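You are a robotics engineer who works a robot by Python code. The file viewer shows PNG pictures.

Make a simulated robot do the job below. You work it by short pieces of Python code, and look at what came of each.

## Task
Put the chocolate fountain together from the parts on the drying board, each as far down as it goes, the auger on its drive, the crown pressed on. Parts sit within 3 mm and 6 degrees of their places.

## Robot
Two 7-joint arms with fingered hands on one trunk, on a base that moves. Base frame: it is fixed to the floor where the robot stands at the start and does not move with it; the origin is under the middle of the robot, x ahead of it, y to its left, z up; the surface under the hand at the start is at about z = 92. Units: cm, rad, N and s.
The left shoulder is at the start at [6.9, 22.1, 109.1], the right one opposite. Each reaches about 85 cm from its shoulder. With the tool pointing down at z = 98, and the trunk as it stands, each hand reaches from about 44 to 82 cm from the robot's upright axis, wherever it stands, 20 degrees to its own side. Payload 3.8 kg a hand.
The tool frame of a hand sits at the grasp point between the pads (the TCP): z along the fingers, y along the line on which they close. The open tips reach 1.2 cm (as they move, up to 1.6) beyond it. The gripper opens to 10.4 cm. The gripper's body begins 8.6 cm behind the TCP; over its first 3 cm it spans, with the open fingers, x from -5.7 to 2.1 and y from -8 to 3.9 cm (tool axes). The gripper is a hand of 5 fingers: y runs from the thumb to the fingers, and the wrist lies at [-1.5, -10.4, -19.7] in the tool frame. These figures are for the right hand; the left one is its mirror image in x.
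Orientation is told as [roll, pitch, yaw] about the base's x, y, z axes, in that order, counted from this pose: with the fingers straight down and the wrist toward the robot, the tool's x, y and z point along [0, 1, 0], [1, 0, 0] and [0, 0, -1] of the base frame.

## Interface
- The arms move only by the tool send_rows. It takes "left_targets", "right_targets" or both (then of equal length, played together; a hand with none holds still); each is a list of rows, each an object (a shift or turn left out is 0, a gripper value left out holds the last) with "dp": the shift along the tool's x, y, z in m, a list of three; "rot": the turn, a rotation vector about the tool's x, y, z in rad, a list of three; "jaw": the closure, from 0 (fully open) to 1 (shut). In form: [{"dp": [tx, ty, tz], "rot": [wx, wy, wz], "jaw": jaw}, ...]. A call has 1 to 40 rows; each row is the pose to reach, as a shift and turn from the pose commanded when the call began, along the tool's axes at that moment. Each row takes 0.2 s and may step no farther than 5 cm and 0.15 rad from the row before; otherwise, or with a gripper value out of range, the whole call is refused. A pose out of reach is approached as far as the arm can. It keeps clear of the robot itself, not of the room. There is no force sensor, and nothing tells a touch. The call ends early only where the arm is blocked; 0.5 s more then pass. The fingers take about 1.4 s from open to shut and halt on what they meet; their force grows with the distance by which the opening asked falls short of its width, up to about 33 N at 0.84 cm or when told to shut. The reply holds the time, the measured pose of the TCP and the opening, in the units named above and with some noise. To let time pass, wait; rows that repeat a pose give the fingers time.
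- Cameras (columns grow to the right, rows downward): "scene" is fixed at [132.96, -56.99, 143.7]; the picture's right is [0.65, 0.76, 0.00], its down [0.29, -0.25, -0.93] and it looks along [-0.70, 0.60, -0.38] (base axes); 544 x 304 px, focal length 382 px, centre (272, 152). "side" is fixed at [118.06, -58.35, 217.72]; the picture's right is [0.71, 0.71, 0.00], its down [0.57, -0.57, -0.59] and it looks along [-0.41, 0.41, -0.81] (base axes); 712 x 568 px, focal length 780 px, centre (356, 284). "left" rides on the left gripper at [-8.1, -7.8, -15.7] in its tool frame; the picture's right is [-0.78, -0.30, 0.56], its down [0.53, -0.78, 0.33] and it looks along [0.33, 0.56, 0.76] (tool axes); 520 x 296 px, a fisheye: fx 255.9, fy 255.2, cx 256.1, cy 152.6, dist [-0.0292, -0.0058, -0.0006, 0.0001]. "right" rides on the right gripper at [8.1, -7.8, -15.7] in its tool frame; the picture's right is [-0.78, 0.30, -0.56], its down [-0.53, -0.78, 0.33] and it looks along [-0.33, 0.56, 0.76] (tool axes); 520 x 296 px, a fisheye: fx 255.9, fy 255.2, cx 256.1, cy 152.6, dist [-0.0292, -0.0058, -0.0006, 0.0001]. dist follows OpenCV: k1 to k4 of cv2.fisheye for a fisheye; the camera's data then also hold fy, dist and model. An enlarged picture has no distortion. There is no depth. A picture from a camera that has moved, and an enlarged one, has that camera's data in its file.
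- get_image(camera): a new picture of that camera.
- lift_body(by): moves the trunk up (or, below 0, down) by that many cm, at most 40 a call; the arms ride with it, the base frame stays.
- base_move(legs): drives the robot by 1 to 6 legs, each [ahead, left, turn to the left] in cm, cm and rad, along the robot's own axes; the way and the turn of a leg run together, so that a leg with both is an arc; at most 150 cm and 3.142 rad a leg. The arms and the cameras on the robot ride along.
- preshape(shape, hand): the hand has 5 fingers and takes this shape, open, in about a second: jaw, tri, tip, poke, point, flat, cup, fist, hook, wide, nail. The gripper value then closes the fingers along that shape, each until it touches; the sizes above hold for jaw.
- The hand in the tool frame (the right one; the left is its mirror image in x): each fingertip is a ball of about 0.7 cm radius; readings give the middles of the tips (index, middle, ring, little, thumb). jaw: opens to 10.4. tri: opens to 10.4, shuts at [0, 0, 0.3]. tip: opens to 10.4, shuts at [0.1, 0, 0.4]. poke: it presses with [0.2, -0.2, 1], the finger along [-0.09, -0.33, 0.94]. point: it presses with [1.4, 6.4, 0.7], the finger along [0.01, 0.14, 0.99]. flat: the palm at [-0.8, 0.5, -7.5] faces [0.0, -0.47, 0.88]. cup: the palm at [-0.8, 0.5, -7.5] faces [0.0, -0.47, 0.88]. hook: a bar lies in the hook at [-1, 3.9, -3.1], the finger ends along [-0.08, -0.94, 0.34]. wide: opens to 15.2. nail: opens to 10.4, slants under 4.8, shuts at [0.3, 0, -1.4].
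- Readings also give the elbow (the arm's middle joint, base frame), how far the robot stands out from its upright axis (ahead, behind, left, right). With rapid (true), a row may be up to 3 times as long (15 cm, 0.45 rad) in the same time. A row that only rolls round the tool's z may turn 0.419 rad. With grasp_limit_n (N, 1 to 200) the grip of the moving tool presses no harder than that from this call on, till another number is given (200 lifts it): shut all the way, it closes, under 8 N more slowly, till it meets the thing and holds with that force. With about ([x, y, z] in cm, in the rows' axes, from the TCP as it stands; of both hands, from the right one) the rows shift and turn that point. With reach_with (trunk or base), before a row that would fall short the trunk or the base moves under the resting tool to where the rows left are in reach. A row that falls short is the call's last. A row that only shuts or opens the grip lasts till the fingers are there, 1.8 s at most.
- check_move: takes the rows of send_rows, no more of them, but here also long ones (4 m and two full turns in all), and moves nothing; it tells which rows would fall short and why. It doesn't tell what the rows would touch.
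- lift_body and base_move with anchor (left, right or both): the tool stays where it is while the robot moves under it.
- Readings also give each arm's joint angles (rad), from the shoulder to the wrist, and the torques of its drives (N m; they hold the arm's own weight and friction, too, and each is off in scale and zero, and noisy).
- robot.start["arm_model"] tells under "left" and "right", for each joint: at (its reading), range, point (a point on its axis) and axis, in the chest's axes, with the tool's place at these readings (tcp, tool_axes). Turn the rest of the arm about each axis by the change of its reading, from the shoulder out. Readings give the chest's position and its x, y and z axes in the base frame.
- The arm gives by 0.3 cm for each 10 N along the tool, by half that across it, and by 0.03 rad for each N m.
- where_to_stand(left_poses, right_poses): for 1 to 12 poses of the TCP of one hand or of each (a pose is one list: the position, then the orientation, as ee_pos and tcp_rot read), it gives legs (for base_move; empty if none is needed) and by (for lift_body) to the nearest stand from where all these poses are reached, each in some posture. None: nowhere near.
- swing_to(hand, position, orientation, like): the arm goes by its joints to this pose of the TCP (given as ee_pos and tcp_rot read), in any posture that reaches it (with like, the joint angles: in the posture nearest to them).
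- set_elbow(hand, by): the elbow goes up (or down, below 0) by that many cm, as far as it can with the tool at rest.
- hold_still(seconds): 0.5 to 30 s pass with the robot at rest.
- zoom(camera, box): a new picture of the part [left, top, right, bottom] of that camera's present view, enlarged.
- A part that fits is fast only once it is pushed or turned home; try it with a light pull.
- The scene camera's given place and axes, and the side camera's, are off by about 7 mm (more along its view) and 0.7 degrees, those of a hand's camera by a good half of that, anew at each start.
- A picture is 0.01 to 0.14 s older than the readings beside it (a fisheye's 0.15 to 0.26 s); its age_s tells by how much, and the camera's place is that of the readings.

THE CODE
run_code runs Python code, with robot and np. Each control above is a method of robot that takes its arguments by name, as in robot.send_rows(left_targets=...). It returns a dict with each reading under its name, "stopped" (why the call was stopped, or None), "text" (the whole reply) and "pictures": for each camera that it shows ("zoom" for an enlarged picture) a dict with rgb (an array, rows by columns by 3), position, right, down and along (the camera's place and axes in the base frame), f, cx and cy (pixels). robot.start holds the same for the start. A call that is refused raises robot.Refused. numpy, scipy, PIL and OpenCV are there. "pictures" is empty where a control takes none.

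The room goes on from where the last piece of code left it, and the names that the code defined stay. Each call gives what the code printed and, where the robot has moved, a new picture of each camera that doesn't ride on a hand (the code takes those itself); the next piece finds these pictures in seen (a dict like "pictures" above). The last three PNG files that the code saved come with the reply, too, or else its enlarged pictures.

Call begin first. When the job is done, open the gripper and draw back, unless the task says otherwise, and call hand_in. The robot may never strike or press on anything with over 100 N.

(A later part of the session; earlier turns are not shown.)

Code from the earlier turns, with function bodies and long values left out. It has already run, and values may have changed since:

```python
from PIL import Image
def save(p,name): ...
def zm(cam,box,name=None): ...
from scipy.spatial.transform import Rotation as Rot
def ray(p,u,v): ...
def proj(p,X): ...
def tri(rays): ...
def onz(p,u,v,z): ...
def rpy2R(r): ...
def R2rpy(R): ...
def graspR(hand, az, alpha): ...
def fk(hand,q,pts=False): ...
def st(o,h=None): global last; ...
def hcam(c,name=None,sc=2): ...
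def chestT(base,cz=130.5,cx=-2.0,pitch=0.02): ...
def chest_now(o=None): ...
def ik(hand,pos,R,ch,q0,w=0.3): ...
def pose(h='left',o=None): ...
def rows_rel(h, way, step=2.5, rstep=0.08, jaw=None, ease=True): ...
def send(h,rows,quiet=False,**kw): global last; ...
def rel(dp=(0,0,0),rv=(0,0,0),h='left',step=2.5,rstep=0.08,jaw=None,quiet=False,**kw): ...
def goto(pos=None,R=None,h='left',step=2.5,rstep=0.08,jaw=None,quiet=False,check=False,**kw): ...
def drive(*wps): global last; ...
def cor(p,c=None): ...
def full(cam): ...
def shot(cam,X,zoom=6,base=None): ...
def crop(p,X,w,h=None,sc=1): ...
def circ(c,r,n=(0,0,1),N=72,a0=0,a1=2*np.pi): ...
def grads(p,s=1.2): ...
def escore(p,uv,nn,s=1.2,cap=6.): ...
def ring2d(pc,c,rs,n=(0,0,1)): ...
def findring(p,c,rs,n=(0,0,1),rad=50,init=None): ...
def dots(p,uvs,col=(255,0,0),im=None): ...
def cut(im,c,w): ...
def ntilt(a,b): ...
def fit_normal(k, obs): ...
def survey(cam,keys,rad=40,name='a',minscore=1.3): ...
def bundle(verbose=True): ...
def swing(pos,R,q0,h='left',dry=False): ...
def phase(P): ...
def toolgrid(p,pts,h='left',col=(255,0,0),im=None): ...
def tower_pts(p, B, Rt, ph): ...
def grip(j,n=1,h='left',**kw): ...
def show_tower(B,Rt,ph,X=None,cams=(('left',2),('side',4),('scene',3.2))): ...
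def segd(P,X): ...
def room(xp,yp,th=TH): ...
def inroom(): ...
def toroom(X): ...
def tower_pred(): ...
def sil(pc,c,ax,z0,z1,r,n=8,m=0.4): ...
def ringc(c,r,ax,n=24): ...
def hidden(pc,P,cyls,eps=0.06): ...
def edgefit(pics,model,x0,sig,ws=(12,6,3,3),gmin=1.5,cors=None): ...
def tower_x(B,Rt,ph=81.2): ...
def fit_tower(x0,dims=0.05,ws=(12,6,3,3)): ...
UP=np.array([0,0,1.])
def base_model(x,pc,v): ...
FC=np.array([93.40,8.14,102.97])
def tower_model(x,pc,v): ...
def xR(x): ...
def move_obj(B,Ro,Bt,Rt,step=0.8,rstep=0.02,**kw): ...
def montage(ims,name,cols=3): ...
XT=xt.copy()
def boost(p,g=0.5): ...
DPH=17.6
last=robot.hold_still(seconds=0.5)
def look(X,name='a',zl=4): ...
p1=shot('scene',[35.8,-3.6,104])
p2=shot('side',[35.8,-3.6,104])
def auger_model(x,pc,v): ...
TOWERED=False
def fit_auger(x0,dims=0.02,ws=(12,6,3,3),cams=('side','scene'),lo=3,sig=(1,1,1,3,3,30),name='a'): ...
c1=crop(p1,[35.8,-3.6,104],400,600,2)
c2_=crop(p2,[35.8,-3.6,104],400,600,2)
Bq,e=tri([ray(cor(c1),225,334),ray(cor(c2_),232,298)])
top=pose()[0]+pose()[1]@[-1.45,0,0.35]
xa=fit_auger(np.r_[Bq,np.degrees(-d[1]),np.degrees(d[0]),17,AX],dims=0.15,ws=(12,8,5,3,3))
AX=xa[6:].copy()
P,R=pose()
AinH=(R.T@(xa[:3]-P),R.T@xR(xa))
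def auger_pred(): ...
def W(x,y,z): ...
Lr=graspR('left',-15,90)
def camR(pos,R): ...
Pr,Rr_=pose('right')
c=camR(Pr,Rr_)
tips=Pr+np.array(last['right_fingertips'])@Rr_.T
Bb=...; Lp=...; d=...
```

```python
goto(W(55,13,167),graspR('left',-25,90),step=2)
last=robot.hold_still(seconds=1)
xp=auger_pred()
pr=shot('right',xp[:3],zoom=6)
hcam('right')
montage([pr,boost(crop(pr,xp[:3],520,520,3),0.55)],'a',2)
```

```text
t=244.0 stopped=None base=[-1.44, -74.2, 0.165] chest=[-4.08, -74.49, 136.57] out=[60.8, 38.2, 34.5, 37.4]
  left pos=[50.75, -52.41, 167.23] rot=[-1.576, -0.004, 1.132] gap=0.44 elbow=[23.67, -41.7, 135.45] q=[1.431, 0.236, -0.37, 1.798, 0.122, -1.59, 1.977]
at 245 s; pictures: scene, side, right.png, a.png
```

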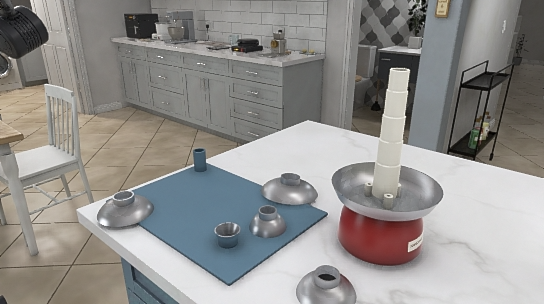

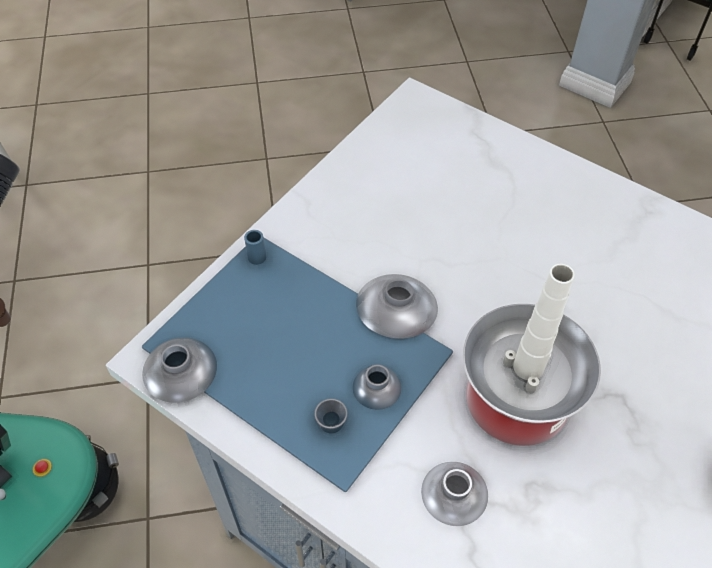

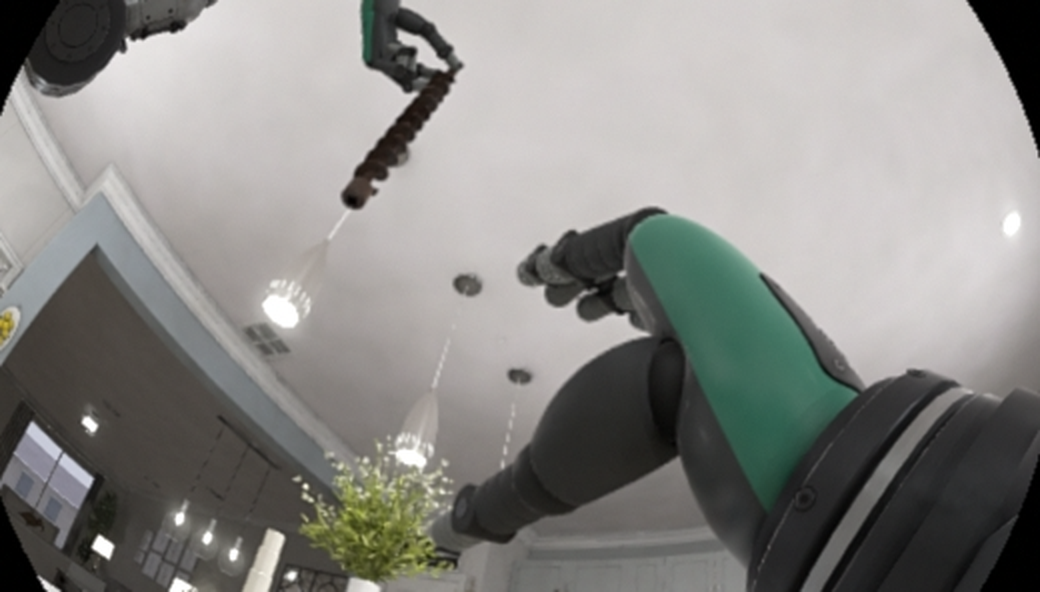

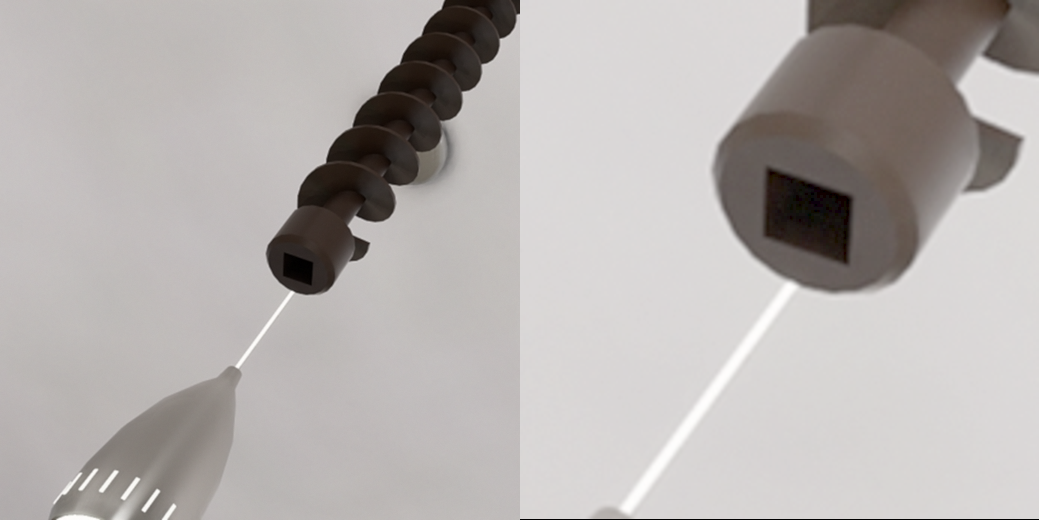

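```python
cs=crop(pr,xp[:3],520,520,3)
Q=np.array([onz(cor(cs),u-520,v,xp[2]) for u,v in [(766,168),(852,196),(849,264),(765,236)]])
E=np.roll(Q,-1,0)-Q; print(np.linalg.norm(E,axis=1),np.degrees(np.arctan2(E[:,1],E[:,0]))%90, Q.mean(0),xp)
ph_=shot('right',pose()[0],zoom=6)
pl=shot('left',pose()[0],zoom=4)
x1,sd,ims,q=edgefit([pr,ph_,pl],auger_model,np.r_[Q.mean(0),np.degrees((Q.mean(0)[1]-pose()[0][1])/28.5),np.degrees(-(Q.mean(0)[0]-pose()[0][0]-0.3)/28.5),xp[5:]],[1,1,.3,3,3,30]+[0.01]*7,ws=(20,12,8,5,3,3))
print(x1,sd[:6],q,'top in hand',pose()[1].T@(x1[:3]+xR(x1)[:,2]*x1[6]-pose()[0]))
print(last['left_fingertips'])
montage(ims,'a',3); montage([pl,boost(ph_,0.7)],'b',2)
```

```text
[0.843 0.8   0.837 0.791] [46.162 45.732 46.777 45.25 ] [ 51.435 -52.176 138.681] [ 51.685 -51.542 138.681   1.973  -1.208 -38.795  29.933   1.011   0.425   0.633   1.332   2.361   0.17 ]
[ 51.411 -52.222 138.824   0.819  -1.332 -51.302  29.932   1.016   0.262   0.631   1.299   2.362   0.168] [0.008 0.018 0.015 0.04  0.031 3.709] (453, 0.3008045148004286) top in hand [-1.525 -0.251  0.1  ]
[[-1.11, 0.98, 0.55], [0.91, 1.08, 0.38], [2.51, -0.45, -6.54], [3.65, -0.51, -7.15], [-0.16, -1.19, 0.32]]
at 245 s; pictures: a.png, b.png
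```

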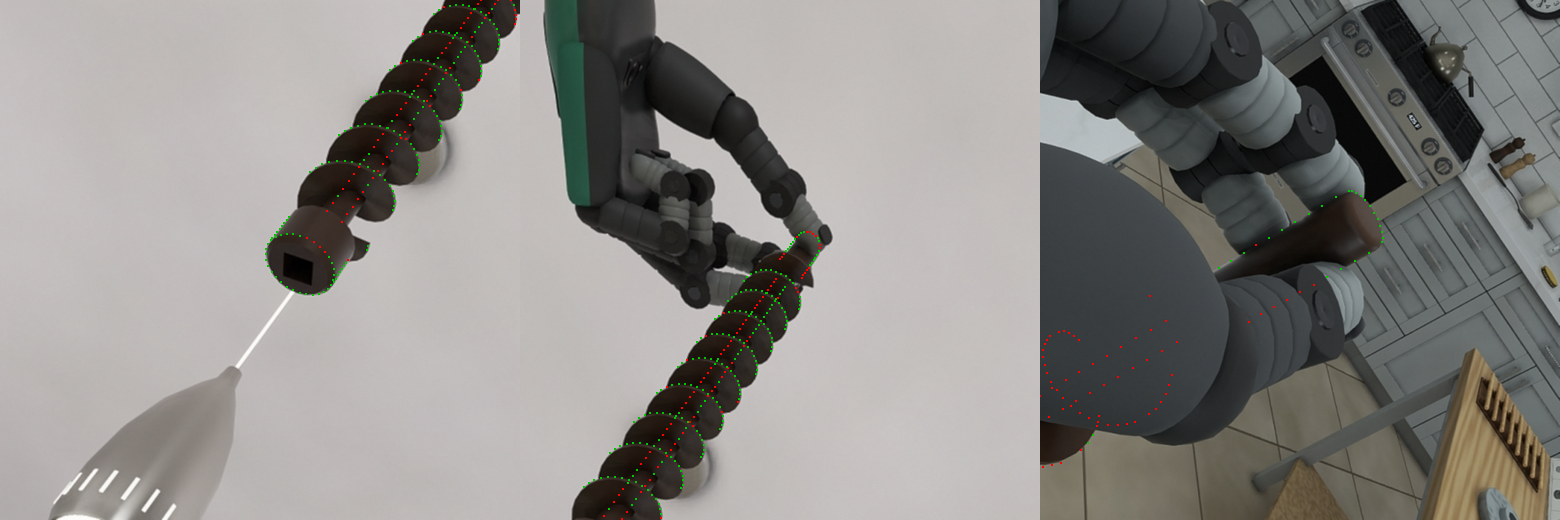

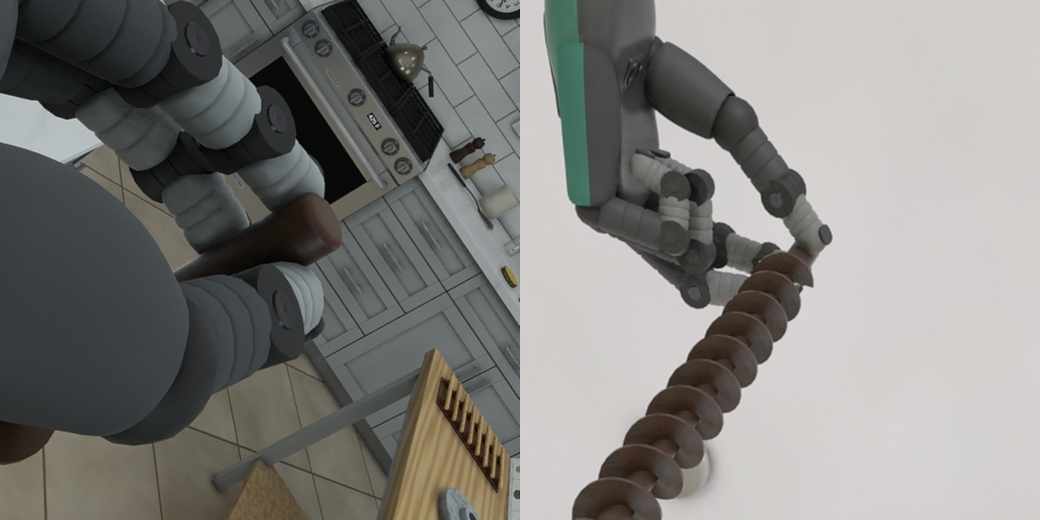

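```python
P,R=pose(); AinH=(R.T@(x1[:3]-P),R.T@xR(np.r_[x1[:5],-44.0]))
for base in [room(43,-72.7),room(52,-72.7),room(60,-72.7)]:
    for z in (161,132):
        for az in (20,36.5,55):
            q,e,m,P_=ik('left',[*FC[:2],z],graspR('left',az,90),chestT(base,136.5,-3,0),np.array([0.8,0.3,0.5,1.6,-0.3,-0.9,1.7]))
            print(np.round(base,1),z,az,'err %.2f marg %.2f'%(e,m),q.round(2),P_[3].round(0))
goto(W(48,58,164),graspR('left',36.5,90),step=2.5)
t=goto(W(45,-25,148),rpy2R([0,-0.3,0]),h='right',check=True).split('\n')[0]; print(t)
if 'short' not in t: goto(W(45,-25,148),rpy2R([0,-0.3,0]),h='right',step=4,rstep=0.12)
print(last['left_finger_gap'],last['left_fingertips'])
```

```text
[ 53.8 -65.1   0.2] 161 20 err 0.00 marg 0.80 [ 1.31  0.4   0.53  1.49 -0.32 -1.11  1.29] [ 75. -26. 132.]
[ 53.8 -65.1   0.2] 161 36.5 err 0.00 marg 0.72 [ 1.31  0.32  0.44  1.44 -0.78 -1.05  1.58] [ 76. -29. 132.]
[ 53.8 -65.1   0.2] 161 55 err 0.00 marg 0.69 [ 1.37  0.29  0.33  1.23 -1.27 -1.12  1.97] [ 77. -30. 134.]
[ 53.8 -65.1   0.2] 132 20 err 0.00 marg 0.70 [ 0.41  0.3   0.71  1.74 -0.13 -0.67  1.61] [ 63. -31. 112.]
[ 53.8 -65.1   0.2] 132 36.5 err 0.00 marg 0.58 [ 0.52  0.18  0.63  1.7  -0.78 -0.73  2.01] [ 66. -34. 113.]
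[ 53.8 -65.1   0.2] 132 55 err 0.00 marg 0.56 [ 0.62  0.21  0.47  1.51 -1.28 -1.01  2.44] [ 69. -33. 115.]
[ 62.7 -63.7   0.2] 161 20 err 0.00 marg 0.70 [ 1.33  0.35  0.68  1.75 -0.29 -1.3   1.04] [ 85. -26. 132.]
[ 62.7 -63.7   0.2] 161 36.5 err 0.00 marg 0.70 [ 1.26  0.3   0.55  1.75 -0.65 -1.18  1.31] [ 85. -28. 131.]
[ 62.7 -63.7   0.2] 161 55 err 0.00 marg 0.67 [ 1.25  0.27  0.43  1.62 -1.13 -1.15  1.66] [ 86. -29. 130.]
[ 62.7 -63.7   0.2] 132 20 err 0.00 marg 0.51 [ 0.16  0.3   0.87  2.    0.09 -0.76  1.56] [ 65. -30. 110.]
[ 62.7 -63.7   0.2] 132 36.5 err 0.00 marg 0.51 [ 0.28  0.19  0.73  2.01 -0.52 -0.82  1.9 ] [ 69. -33. 110.]
[ 62.7 -63.7   0.2] 132 55 err 0.00 marg 0.57 [ 0.39  0.17  0.58  1.87 -1.1  -1.01  2.25] [ 72. -33. 111.]
[ 70.6 -62.5   0.2] 161 20 err 0.00 marg 0.58 [ 1.56  0.22  0.84  1.91 -0.39 -1.43  0.69] [ 94. -28. 138.]
[ 70.6 -62.5   0.2] 161 36.5 err 0.00 marg 0.56 [ 1.33  0.26  0.67  1.95 -0.6  -1.28  1.05] [ 94. -27. 132.]
[ 70.6 -62.5   0.2] 161 55 err 0.00 marg 0.64 [ 1.23  0.26  0.52  1.87 -1.01 -1.19  1.41] [ 93. -28. 130.]
[ 70.6 -62.5   0.2] 132 20 err 0.00 marg 0.34 [-0.02  0.26  1.06  2.17  0.33 -0.81  1.49] [ 67. -31. 109.]
[ 70.6 -62.5   0.2] 132 36.5 err 0.00 marg 0.30 [ 0.07  0.17  0.89  2.22 -0.3  -0.86  1.82] [ 71. -33. 108.]
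[ 70.6 -62.5   0.2] 132 55 err 0.00 marg 0.38 [ 0.2   0.14  0.7   2.13 -0.91 -1.02  2.13] [ 75. -33. 109.]
t=249.7 stopped=None base=[-1.44, -74.2, 0.165] chest=[-4.08, -74.51, 136.36] out=[60.8, 38.2, 61.4, 37.6]
  left pos=[36.32, -9.17, 163.95] rot=[-1.568, -0.005, 2.21] gap=0.48 elbow=[12.13, -27.46, 133.23] q=[1.265, 0.862, -0.195, 1.667, -0.297, -1.588, 2.004]
every row is in reach
t=253.7 stopped=None base=[-1.45, -74.2, 0.165] chest=[-4.06, -74.52, 136.35] out=[51.7, 38.2, 61.4, 50.4]
  right pos=[47.07, -91.38, 148.13] rot=[0.0, -0.302, 0.001] gap=10.35 elbow=[27.45, -112.07, 137.3] q=[1.508, 0.817, -0.546, 1.97, -2.217, 2.012, -2.379]
0.47 [[-0.93, 0.92, 0.42], [0.91, 1.08, 0.38], [2.51, -0.45, -6.54], [3.65, -0.51, -7.15], [0.13, -1.17, 0.33]]
at 254 s; pictures: scene, side
```

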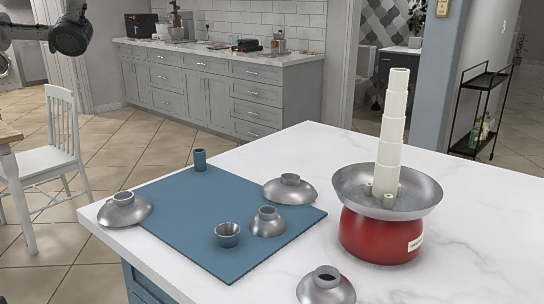

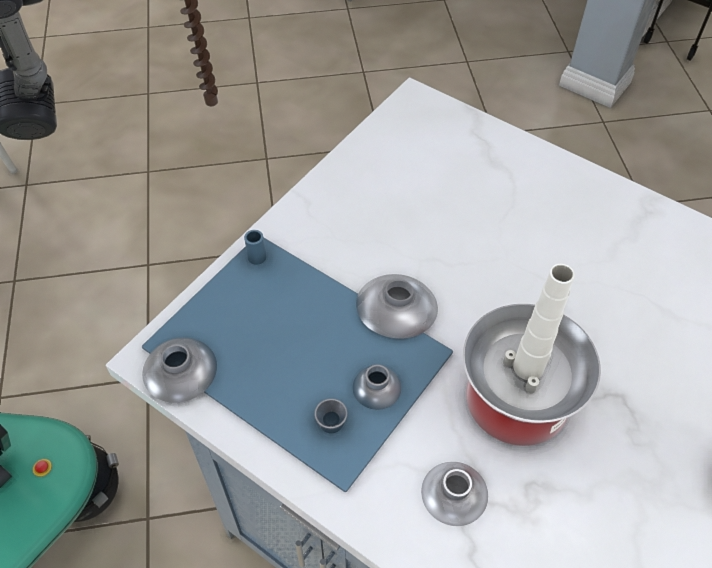

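```python
def along(xp,yp=-72.7):
    while True:
        cur=inroom()[0]; nx=cur+np.clip(xp-cur,-30,30)
        o=drive(room(nx,yp)); print(inroom())
        if o['stopped'] or abs(nx-xp)<0.1: return o
along(46)
TT=XT[:3]+xR(XT)[:,2]*27.6; print('tower top',TT)
xp=auger_pred()
tg=np.r_[TT[:2],TT[2]+2.5,0,0,DPH,AX]
move_obj(xp[:3],xR(xp),tg[:3],xR(tg),step=1.2,rstep=0.03)
last=robot.hold_still(seconds=0.5)
TOWERED=True
def fit_auger(x0,dims=0.01,ws=(14,8,5,3,3),sig=(1,1,0.3,3,3,30),name='a',use_left=True):
    B=x0[:3]; ax=xR(x0)[:,2]; pics=[]; s0=max(3,(TT[2]+2-B[2]))
    for c,ss in (('side',[s0,min(27,s0+18)]),('scene',[s0,min(27,s0+9)])):
        for s in ss:
            p=shot(c,B+ax*s,zoom=6 if c=='side' else 5)
            if p is not None: p['_c']=B+ax*s; pics.append(p)
    if use_left:
        p=shot('left',B+ax*28,zoom=4); p['_c']=B+ax*28; pics.append(p)
    x,sd,ims,q=edgefit(pics,auger_model,x0,list(sig)+[dims]*7,ws)
    print('x',x[:6],'top',x[:3]+xR(x)[:,2]*x[6],'\nsd',sd[:6],q)
    out=[]
    for p,im in zip(pics,ims):
        u=proj(cor(p),p['_c'])[0][0]
        im=im.crop((int(u-70),0,int(u+70),304)).resize((262,568),Image.LANCZOS) if p['cam']=='scene' else im.crop((int(u-130),0,int(u+130),im.size[1]))
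        out.append(im)
    montage(out,name,5); return x
xa=fit_auger(auger_pred(),ws=(25,14,8,5,3,3))
```

```text
t=256.8 stopped=None base=[27.77, -69.31, 0.163] chest=[24.69, -69.78, 136.19] out=[51.6, 36.7, 61.4, 50.4]
  left pos=[65.21, -4.35, 163.97] rot=[-1.568, -0.004, 2.21] gap=0.54 elbow=[40.84, -22.7, 133.0] q=[1.264, 0.864, -0.195, 1.669, -0.297, -1.587, 2.005]
  right pos=[75.97, -86.58, 148.15] rot=[0.002, -0.304, 0.0] gap=10.35 elbow=[56.53, -107.04, 137.44] q=[1.506, 0.817, -0.545, 1.97, -2.218, 2.011, -2.379]
[ 16.664 -72.783   0.163]
t=260.2 stopped=None base=[56.35, -64.79, 0.161] chest=[53.64, -65.18, 136.29] out=[51.9, 32.9, 61.4, 50.4]
  left pos=[94.25, 0.07, 163.76] rot=[-1.566, -0.005, 2.208] gap=0.54 elbow=[69.38, -18.15, 133.0] q=[1.264, 0.864, -0.195, 1.669, -0.297, -1.587, 2.005]
  right pos=[105.0, -82.1, 148.04] rot=[0.002, -0.302, 0.0] gap=10.35 elbow=[85.41, -103.1, 137.44] q=[1.506, 0.817, -0.545, 1.97, -2.218, 2.011, -2.379]
[ 45.599 -72.758   0.161]
tower top [ 93.388   8.059 130.602]
t=262.5 stopped=None base=[56.33, -64.8, 0.161] chest=[53.66, -65.18, 136.07] out=[51.8, 32.9, 69.6, 50.3]
  left pos=[93.02, 8.24, 161.72] rot=[-1.564, 0.023, 2.205] gap=0.51 elbow=[67.1, -16.56, 132.55] q=[1.196, 0.944, -0.087, 1.515, -0.211, -1.393, 2.025]
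x [ 92.904   9.249 133.309   0.606   0.982  -0.712] top [ 93.413   8.935 162.995] 
sd [0.006 0.013 0.013 0.044 0.019 2.586] (433, 0.33240886291136623)
at 263 s; pictures: scene, side, a.png
```

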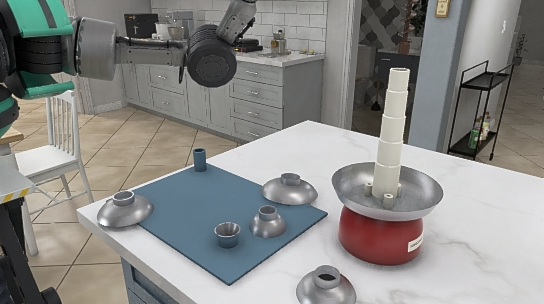

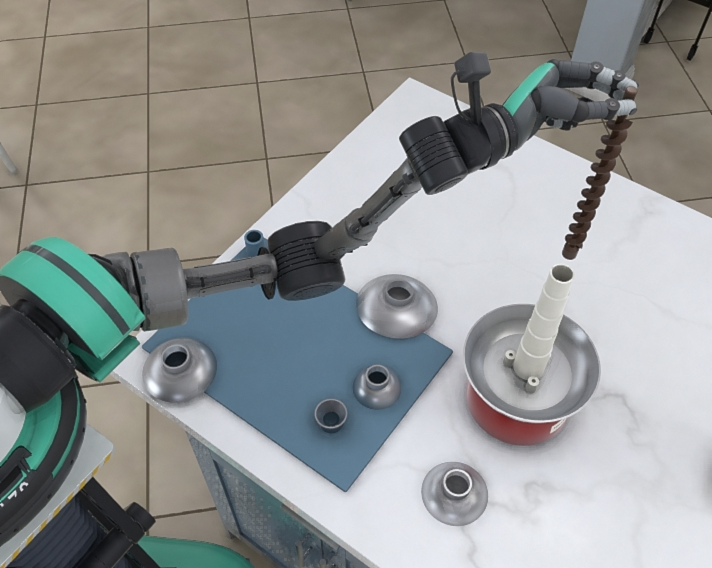

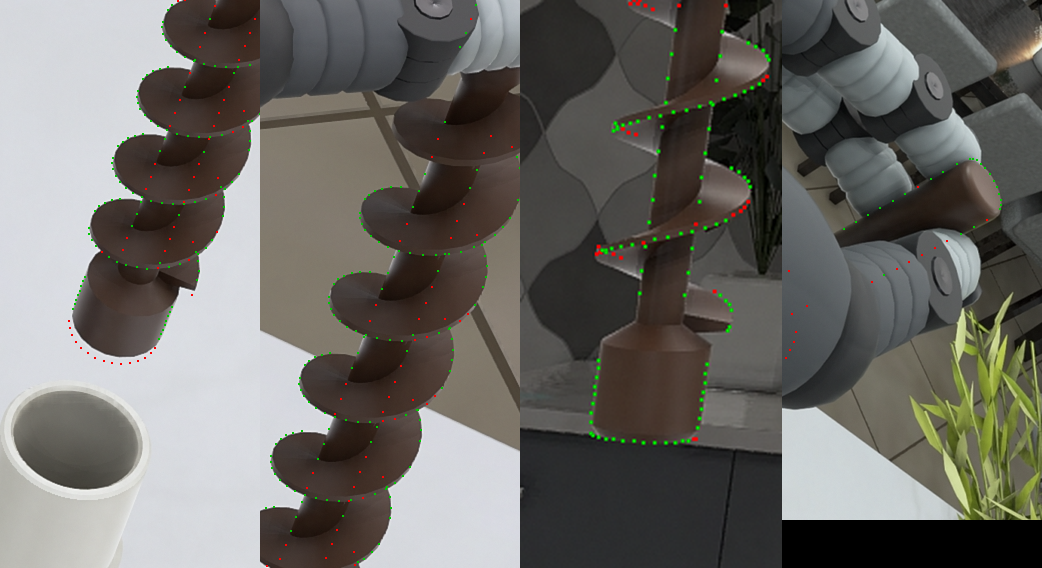

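```python
def auger_model(x,pc,v):
    B=x[:3]; Rt=xR(x); ax=Rt[:,2]; L,rh,z0,rt,rf,pit,th=x[6:13]; rc=0.44
    Ps=[];Ts=[];vs=[]
    def add(a_,t_,v_=None): Ps.append(a_);Ts.append(t_);vs.append(np.ones(len(a_),bool) if v_ is None else v_)
    add(*sil(pc,B,ax,0.2,1.8,rh,8,0.2)); add(*sil(pc,B,ax,L-3.7,L,rt,10,0.3))
    cd=pc['position']-B; el=np.degrees(np.arcsin(cd@ax/np.linalg.norm(cd))); cd=cd-ax*(cd@ax); cd/=np.linalg.norm(cd)
    a_,t_=ringc(B+ax*0.2,rh,ax,32) if el>40 else ringc(B,rh-0.18,ax,32); add(a_,t_,((a_-B)@cd>0.3))
    a_,t_=ringc(B+ax*(L-0.05),rt-0.04,ax,24); above=(pc['position']-B-ax*L)@ax>0; add(a_,t_,((a_-B-ax*L)@cd<0)==above)
    a_,t_=sil(pc,B,ax,2.5,L-5,rc,50,0.2); add(a_,t_,np.full(len(a_),abs(el)<30))
    an=np.arange(0.3,2*np.pi*9.3,0.17)
    for dz in (0,th):
        e=np.stack([np.cos(an),np.sin(an),0*an],1); a_=B+(rf*e+np.outer(z0+dz+pit*an/2/np.pi,[0,0,1]))@Rt.T
        t_=(rf*np.stack([-np.sin(an),np.cos(an),0*an],1)+[0,0,pit/2/np.pi])@Rt.T; t_/=np.linalg.norm(t_,axis=1)[:,None]
        front=(e@Rt.T)@cd; ab=(pc['position']-a_)@ax>0
        add(a_,t_,(front>0.05) if dz==0 else ((front<0)&(front>-0.5)&ab))
    P=np.vstack(Ps);T=np.vstack(Ts);vis=np.concatenate(vs)
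    if v: vis&=(P[:,2]>TT[2]+0.1)
    return P,T,vis
AX=np.array([30.0,1.01,2.15,0.635,1.32,2.36,0.17])
rel(np.r_[TT[:2]-xa[:2],-1.5],step=0.4,quiet=True); last=robot.hold_still(seconds=0.5); st(last,'left')
x0=np.r_[TT[:2],xa[2]-1.5,xa[3:5],DPH,AX]
xa=fit_auger(x0,dims=0.1,sig=(1,1,.3,3,3,1),ws=(20,14,8,5,3,3)); print(xa[6:])
ps=shot('side',xa[:3]+[0,0,1]); pc2=shot('scene',xa[:3]+[0,0,1])
c1=crop(ps,xa[:3]+[0,0,1],600,600,2); c2_=crop(pc2,xa[:3]+[0,0,1],600,600,3)
montage([boost(c1,0.7),boost(c2_,0.7)],'b',2)
```

```text
t=265.3 stopped=None base=[56.33, -64.8, 0.161] chest=[53.66, -65.18, 136.07] out=[51.8, 32.9, 68.2, 50.3]
  left pos=[93.46, 6.92, 160.16] rot=[-1.564, 0.023, 2.205] gap=0.51 elbow=[66.96, -16.71, 131.23] q=[1.124, 0.937, -0.066, 1.578, -0.225, -1.422, 2.056]
x [ 93.815   7.379 131.789  -0.312   0.335  17.616] top [ 93.99    7.542 161.647] 
sd [0.007 0.012 0.015 0.041 0.02  1.   ] (373, 0.2903725487159089)
[29.86   1.036  2.121  0.673  1.335  2.324  0.204]
at 265 s; pictures: scene, side, a.png, b.png
```

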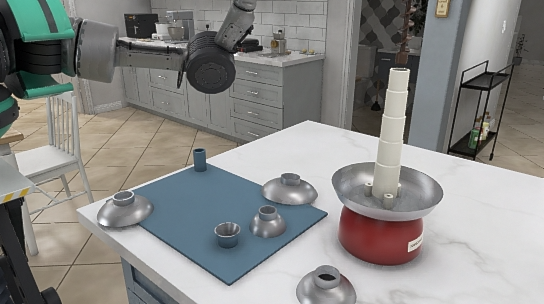

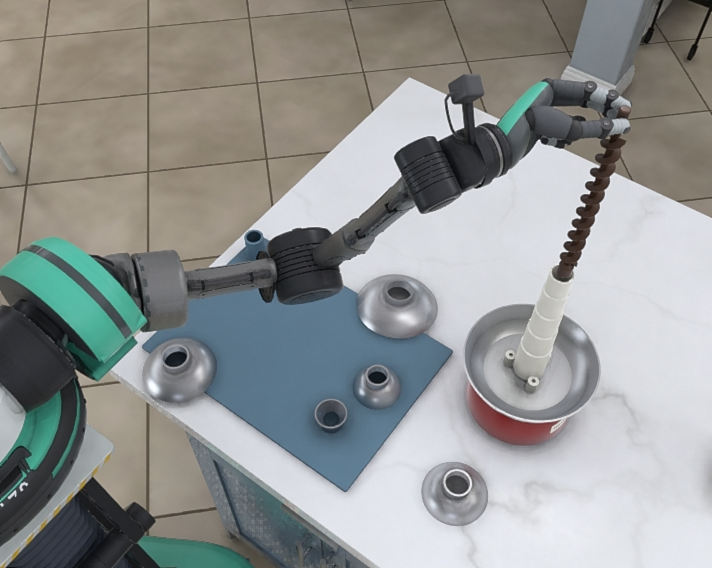

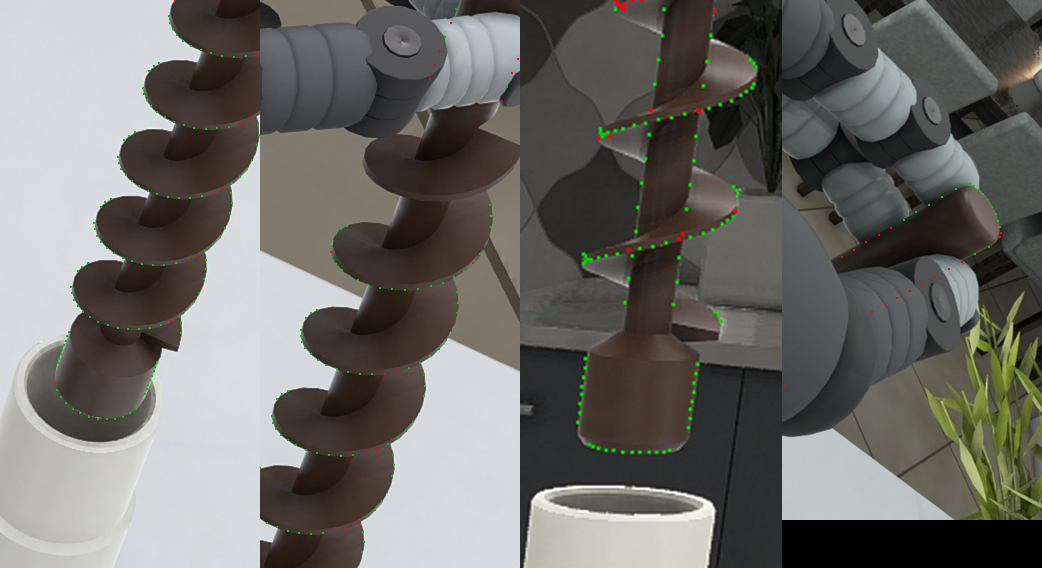

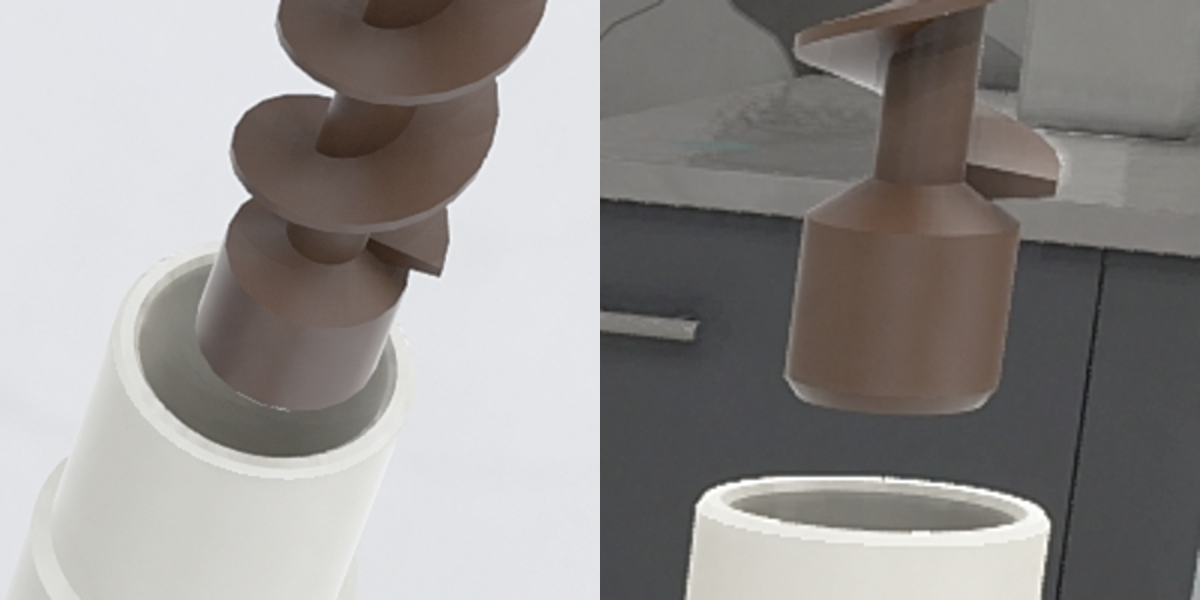

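```python
Hc,e=tri([ray(cor(c1),316,260),ray(cor(c2_),312,223)]); print('hub top centre',Hc,e)
Tp,e=tri([ray(cor(c1),440,274),ray(cor(c2_),456,195)]); print('flight start',Tp,e,np.degrees(np.arctan2(*(Tp-Hc)[1::-1])))
Tc,e=tri([ray(cor(c1),265,356),ray(cor(c2_),273,508)]); print('tower top',Tc,e)
AX=xa[6:].copy()
for i in range(3):
    rel(np.r_[TT[:2]-xa[:2],0],step=0.3,quiet=True); last=robot.hold_still(seconds=0.5); st(last,'left')
    xa=fit_auger(np.r_[TT[:2],xa[2:]],sig=(1,1,.3,3,3,1),ws=(14,8,5,3,3))
    if np.linalg.norm(xa[:2]-TT[:2])<0.12: break
```

```text
hub top centre [ 93.83    7.379 133.557] [0.0002945783915093497, 0.0002945783915237932]
flight start [ 95.054   7.93  133.913] [0.0020469123300965496, 0.00204691233011213] 24.2489399369139
tower top [ 93.349   8.141 130.534] [0.009686956712442381, 0.009686956712445944]
t=266.9 stopped=None base=[56.33, -64.8, 0.161] chest=[53.66, -65.18, 136.07] out=[51.8, 32.9, 69.1, 50.3]
  left pos=[93.03, 7.97, 160.2] rot=[-1.564, 0.023, 2.205] gap=0.51 elbow=[66.66, -16.89, 131.31] q=[1.112, 0.949, -0.047, 1.569, -0.215, -1.403, 2.051]
x [ 93.359   8.115 131.665  -0.217   0.418  17.765] top [ 93.576   8.227 161.373] 
sd [0.006 0.011 0.011 0.036 0.018 1.006] (375, 0.2770007765858522)
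at 267 s; pictures: scene, side, a.png
```

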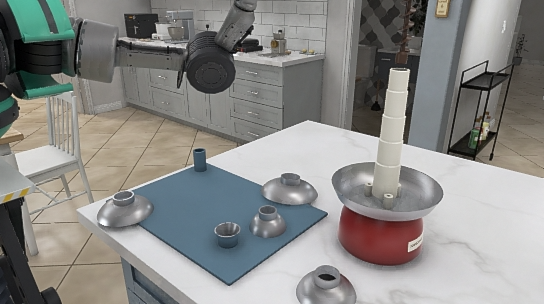

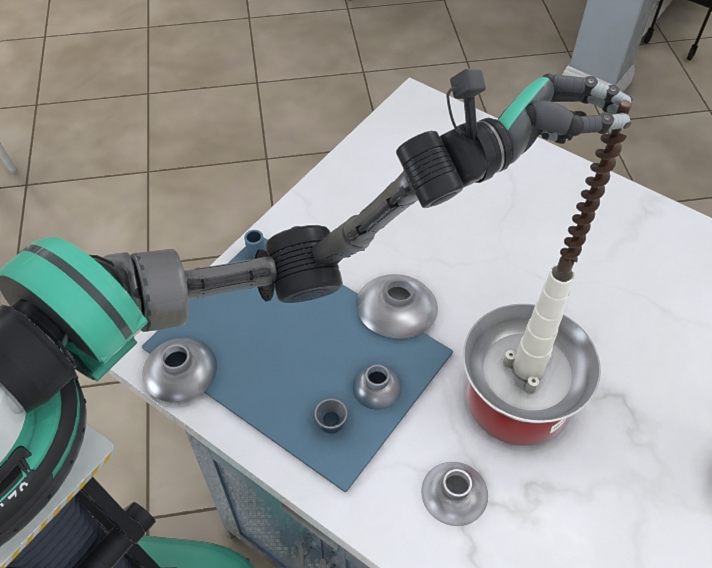

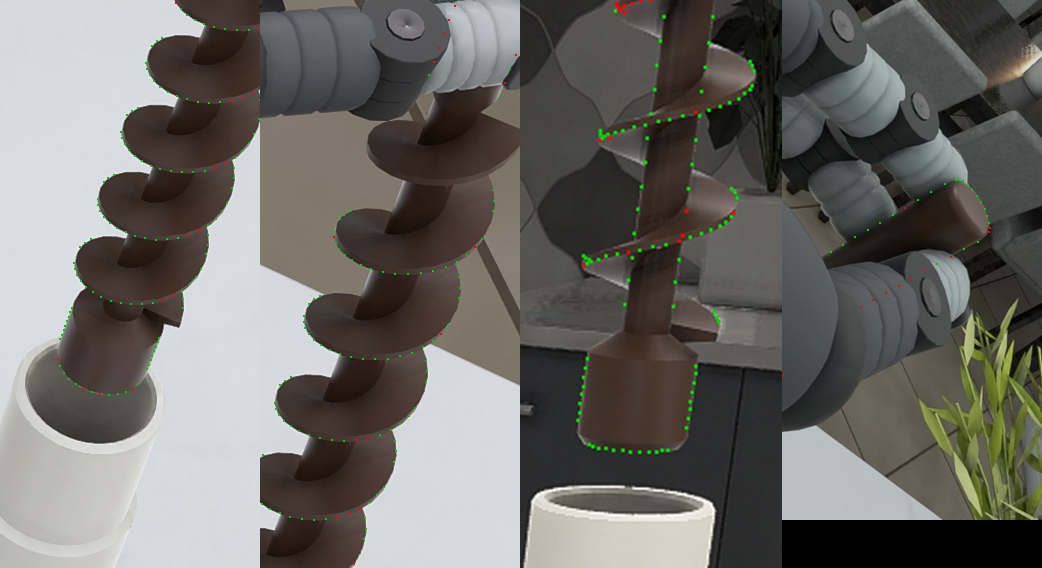

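```python
t_=onz(cor(cs),502,139,xp[2]+2.2)-(Q.mean(0)+xR(x1)[:,2]*2.2); print('flight start in socket view',np.hypot(t_[0],t_[1]),np.degrees(np.arctan2(t_[1],t_[0])))
def down_auger(dz,step=0.5,corr=(0,0)):
    global xa,last
    rel([corr[0],corr[1],-dz],step=step,quiet=True); st(last,'left')
    x0=xa.copy(); x0[2]-=dz; xa=fit_auger(x0,sig=(1,1,.3,3,3,1))
    s=(TT[2]-xa[2]); print('at mouth',(xa[:3]+xR(xa)[:,2]*s-TT)[:2],'top in hand',pose()[1].T@(xa[:3]+xR(xa)[:,2]*xa[6]-pose()[0]))
down_auger(2.6)
```

```text
flight start in socket view 3.3719331733914655 -89.47355393854971
t=268.8 stopped=None base=[56.33, -64.8, 0.161] chest=[53.59, -65.17, 136.16] out=[51.8, 32.9, 69.1, 50.3]
  left pos=[92.93, 7.84, 157.55] rot=[-1.564, 0.023, 2.205] gap=0.51 elbow=[65.3, -16.11, 129.31] q=[0.972, 0.972, 0.016, 1.632, -0.202, -1.398, 2.105]
x [ 93.189   8.395 129.031   0.558   0.74   17.733] top [ 93.575   8.104 158.871] 
sd [0.008 0.016 0.015 0.107 0.045 1.002] (479, 0.30827816992188906)
at mouth [-0.178  0.32 ] top in hand [-1.321 -0.199  0.667]
at 269 s; pictures: scene, side, a.png
```

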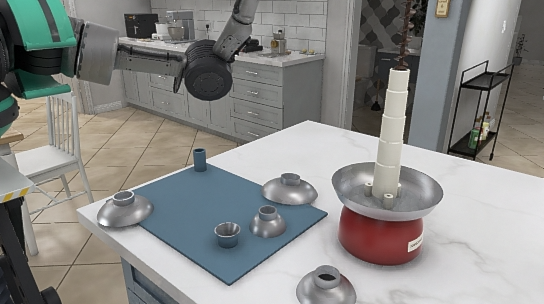

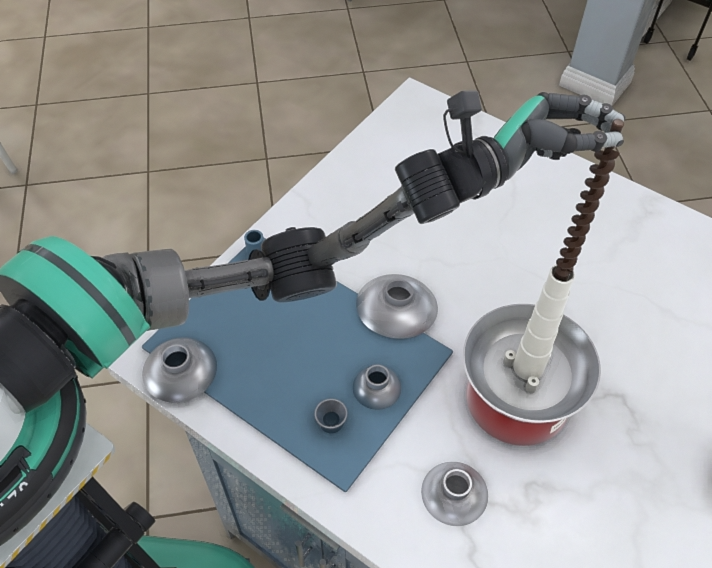

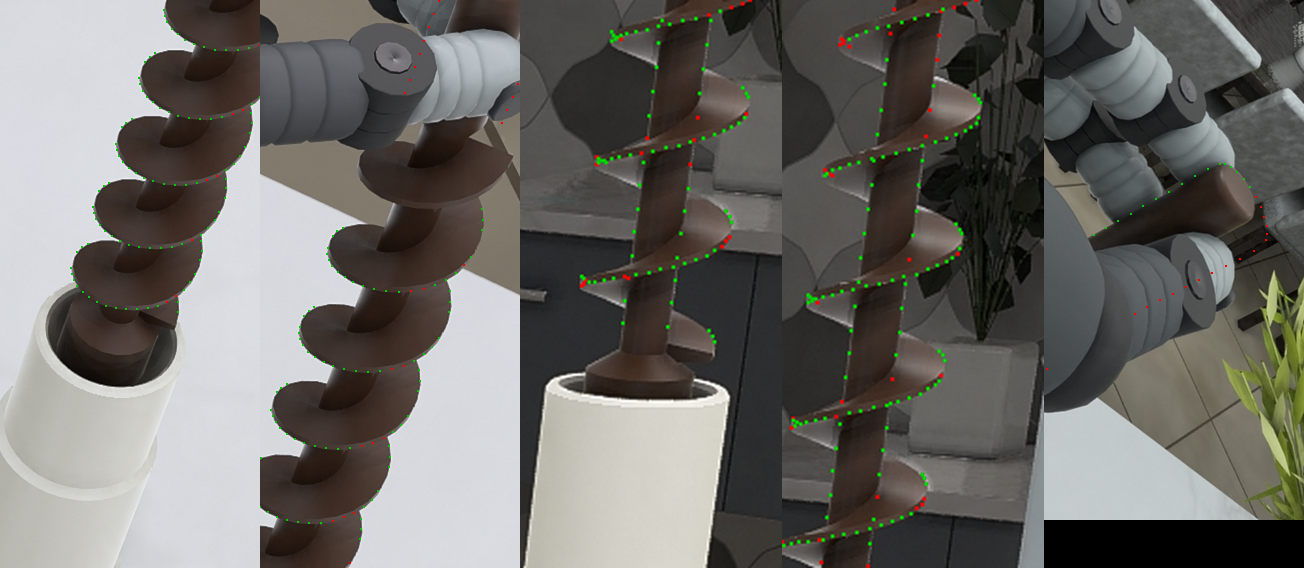

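```python
t_=onz(cor(cs),502,139,Q[0,2]+2.2)-(Q.mean(0)+xR(x1)[:,2]*2.2); print('flight start in socket view',np.hypot(t_[0],t_[1]),np.degrees(np.arctan2(t_[1],t_[0])))
def mouth(name='a',zs=0):
    ims=[]
    for c,sc in (('side',2),('scene',2)):
        p=shot(c,TT+[0,0,zs]); q=crop(p,TT+[0,0,zs],440,560,sc); pc=cor(q)
        ims.append(dots(q,proj(pc,np.vstack([circ(TT,1.43,N=24),sil(pc,TT,UP,-4,0,1.76)[0]]))))
    p=shot('left',pose()[0],zoom=4); ims.append(toolgrid(p,last['left_fingertips'],col=(0,255,0)))
    montage(ims,name,3)
rel([0.08,-0.12,0],quiet=True)
rel([0,0,-3.5],step=0.35); print(last['left_fingertips'])
mouth()
```

```text
flight start in socket view 1.3262537759796846 -43.45711241742892
t=272.0 stopped=None base=[56.33, -64.8, 0.161] chest=[53.61, -65.17, 136.16] out=[51.8, 32.9, 68.8, 50.3]
  left pos=[93.08, 7.63, 154.07] rot=[-1.564, 0.023, 2.205] gap=0.51 elbow=[63.76, -16.44, 127.05] q=[0.808, 0.962, 0.105, 1.702, -0.222, -1.384, 2.155]
[[-0.96, 1.06, 0.4], [0.99, 1.1, 0.41], [2.51, -0.45, -6.54], [3.65, -0.51, -7.15], [0.16, -1.25, 0.31]]
at 272 s; pictures: scene, side, a.png
```

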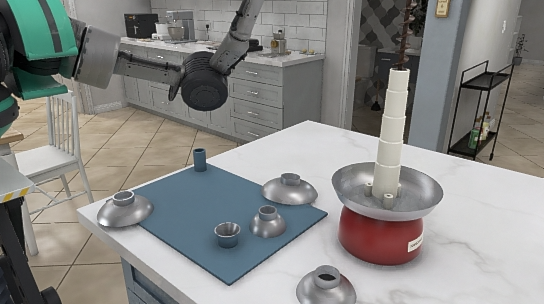

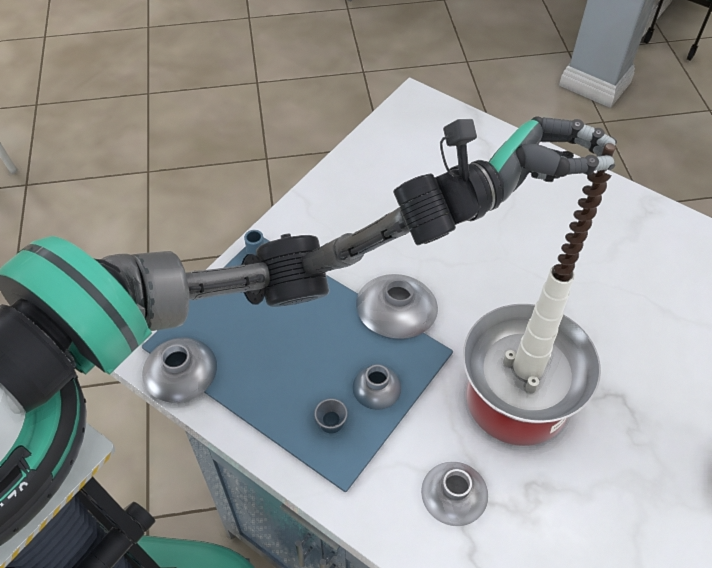

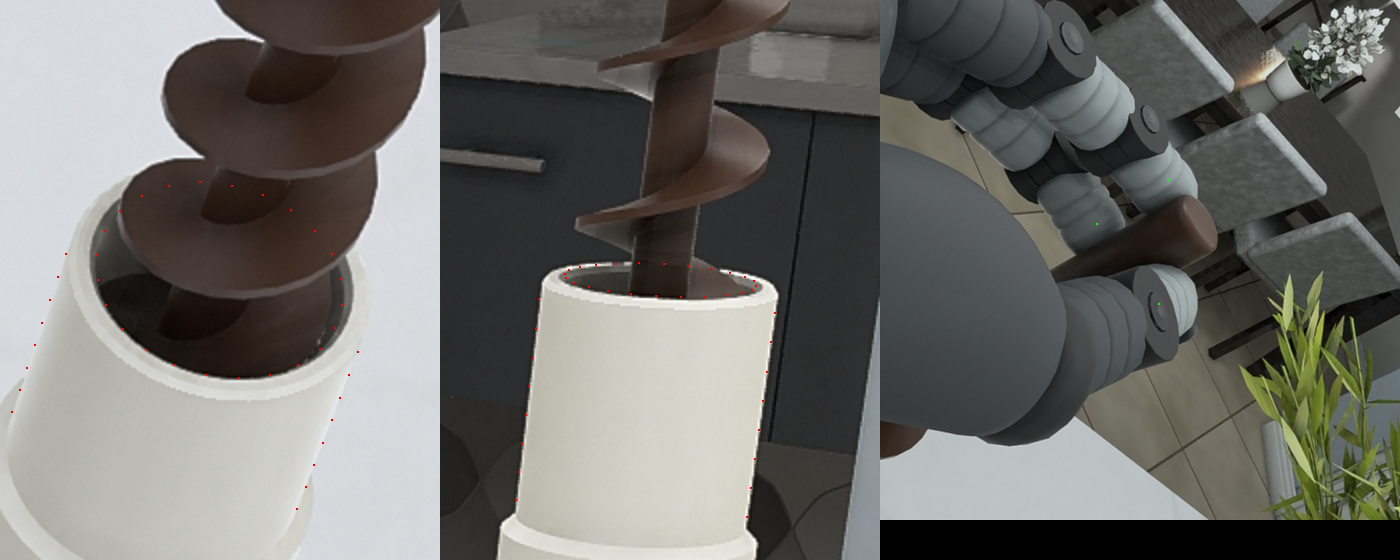

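```python
rel([0,0,-6],step=0.6); mouth('b')
def twist(deg,dz=0,**kw):
    P,R=pose(); C=P+R@[0,-0.15,0.4]; dR=Rot.from_euler('z',deg,degrees=True).as_matrix()
    return rel(C+dR@(P-C)-P+[0,0,dz],[0,0,np.radians(deg)],**kw)
twist(-5,-6,step=0.6)
rel([0,0,134.2-pose()[0][2]],step=0.6); print(last['left_fingertips'])
mouth()
```

```text
t=274.8 stopped=None base=[56.33, -64.8, 0.161] chest=[53.59, -65.2, 136.32] out=[51.8, 32.9, 68.9, 50.4]
  left pos=[93.01, 7.71, 148.04] rot=[-1.564, 0.023, 2.205] gap=0.51 elbow=[61.11, -17.38, 123.21] q=[0.543, 0.93, 0.237, 1.789, -0.26, -1.333, 2.253]
t=278.3 stopped=None base=[56.33, -64.8, 0.161] chest=[53.46, -65.16, 136.27] out=[51.7, 32.9, 69.3, 50.3]
  left pos=[93.13, 7.65, 142.05] rot=[-1.56, 0.024, 2.122] gap=0.51 elbow=[58.33, -18.9, 119.21] q=[0.297, 0.843, 0.403, 1.857, -0.241, -1.183, 2.274]
t=281.8 stopped=None base=[56.33, -64.8, 0.161] chest=[53.6, -65.14, 136.18] out=[51.7, 32.9, 69.4, 50.4]
  left pos=[93.03, 7.72, 134.2] rot=[-1.56, 0.024, 2.122] gap=0.51 elbow=[56.08, -21.8, 115.65] q=[0.127, 0.717, 0.445, 1.861, -0.375, -1.049, 2.388]
[[-0.93, 0.89, 0.41], [0.99, 1.1, 0.41], [2.51, -0.45, -6.54], [3.65, -0.51, -7.15], [0.16, -1.25, 0.31]]
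at 282 s; pictures: scene, side, b.png, a.png
```

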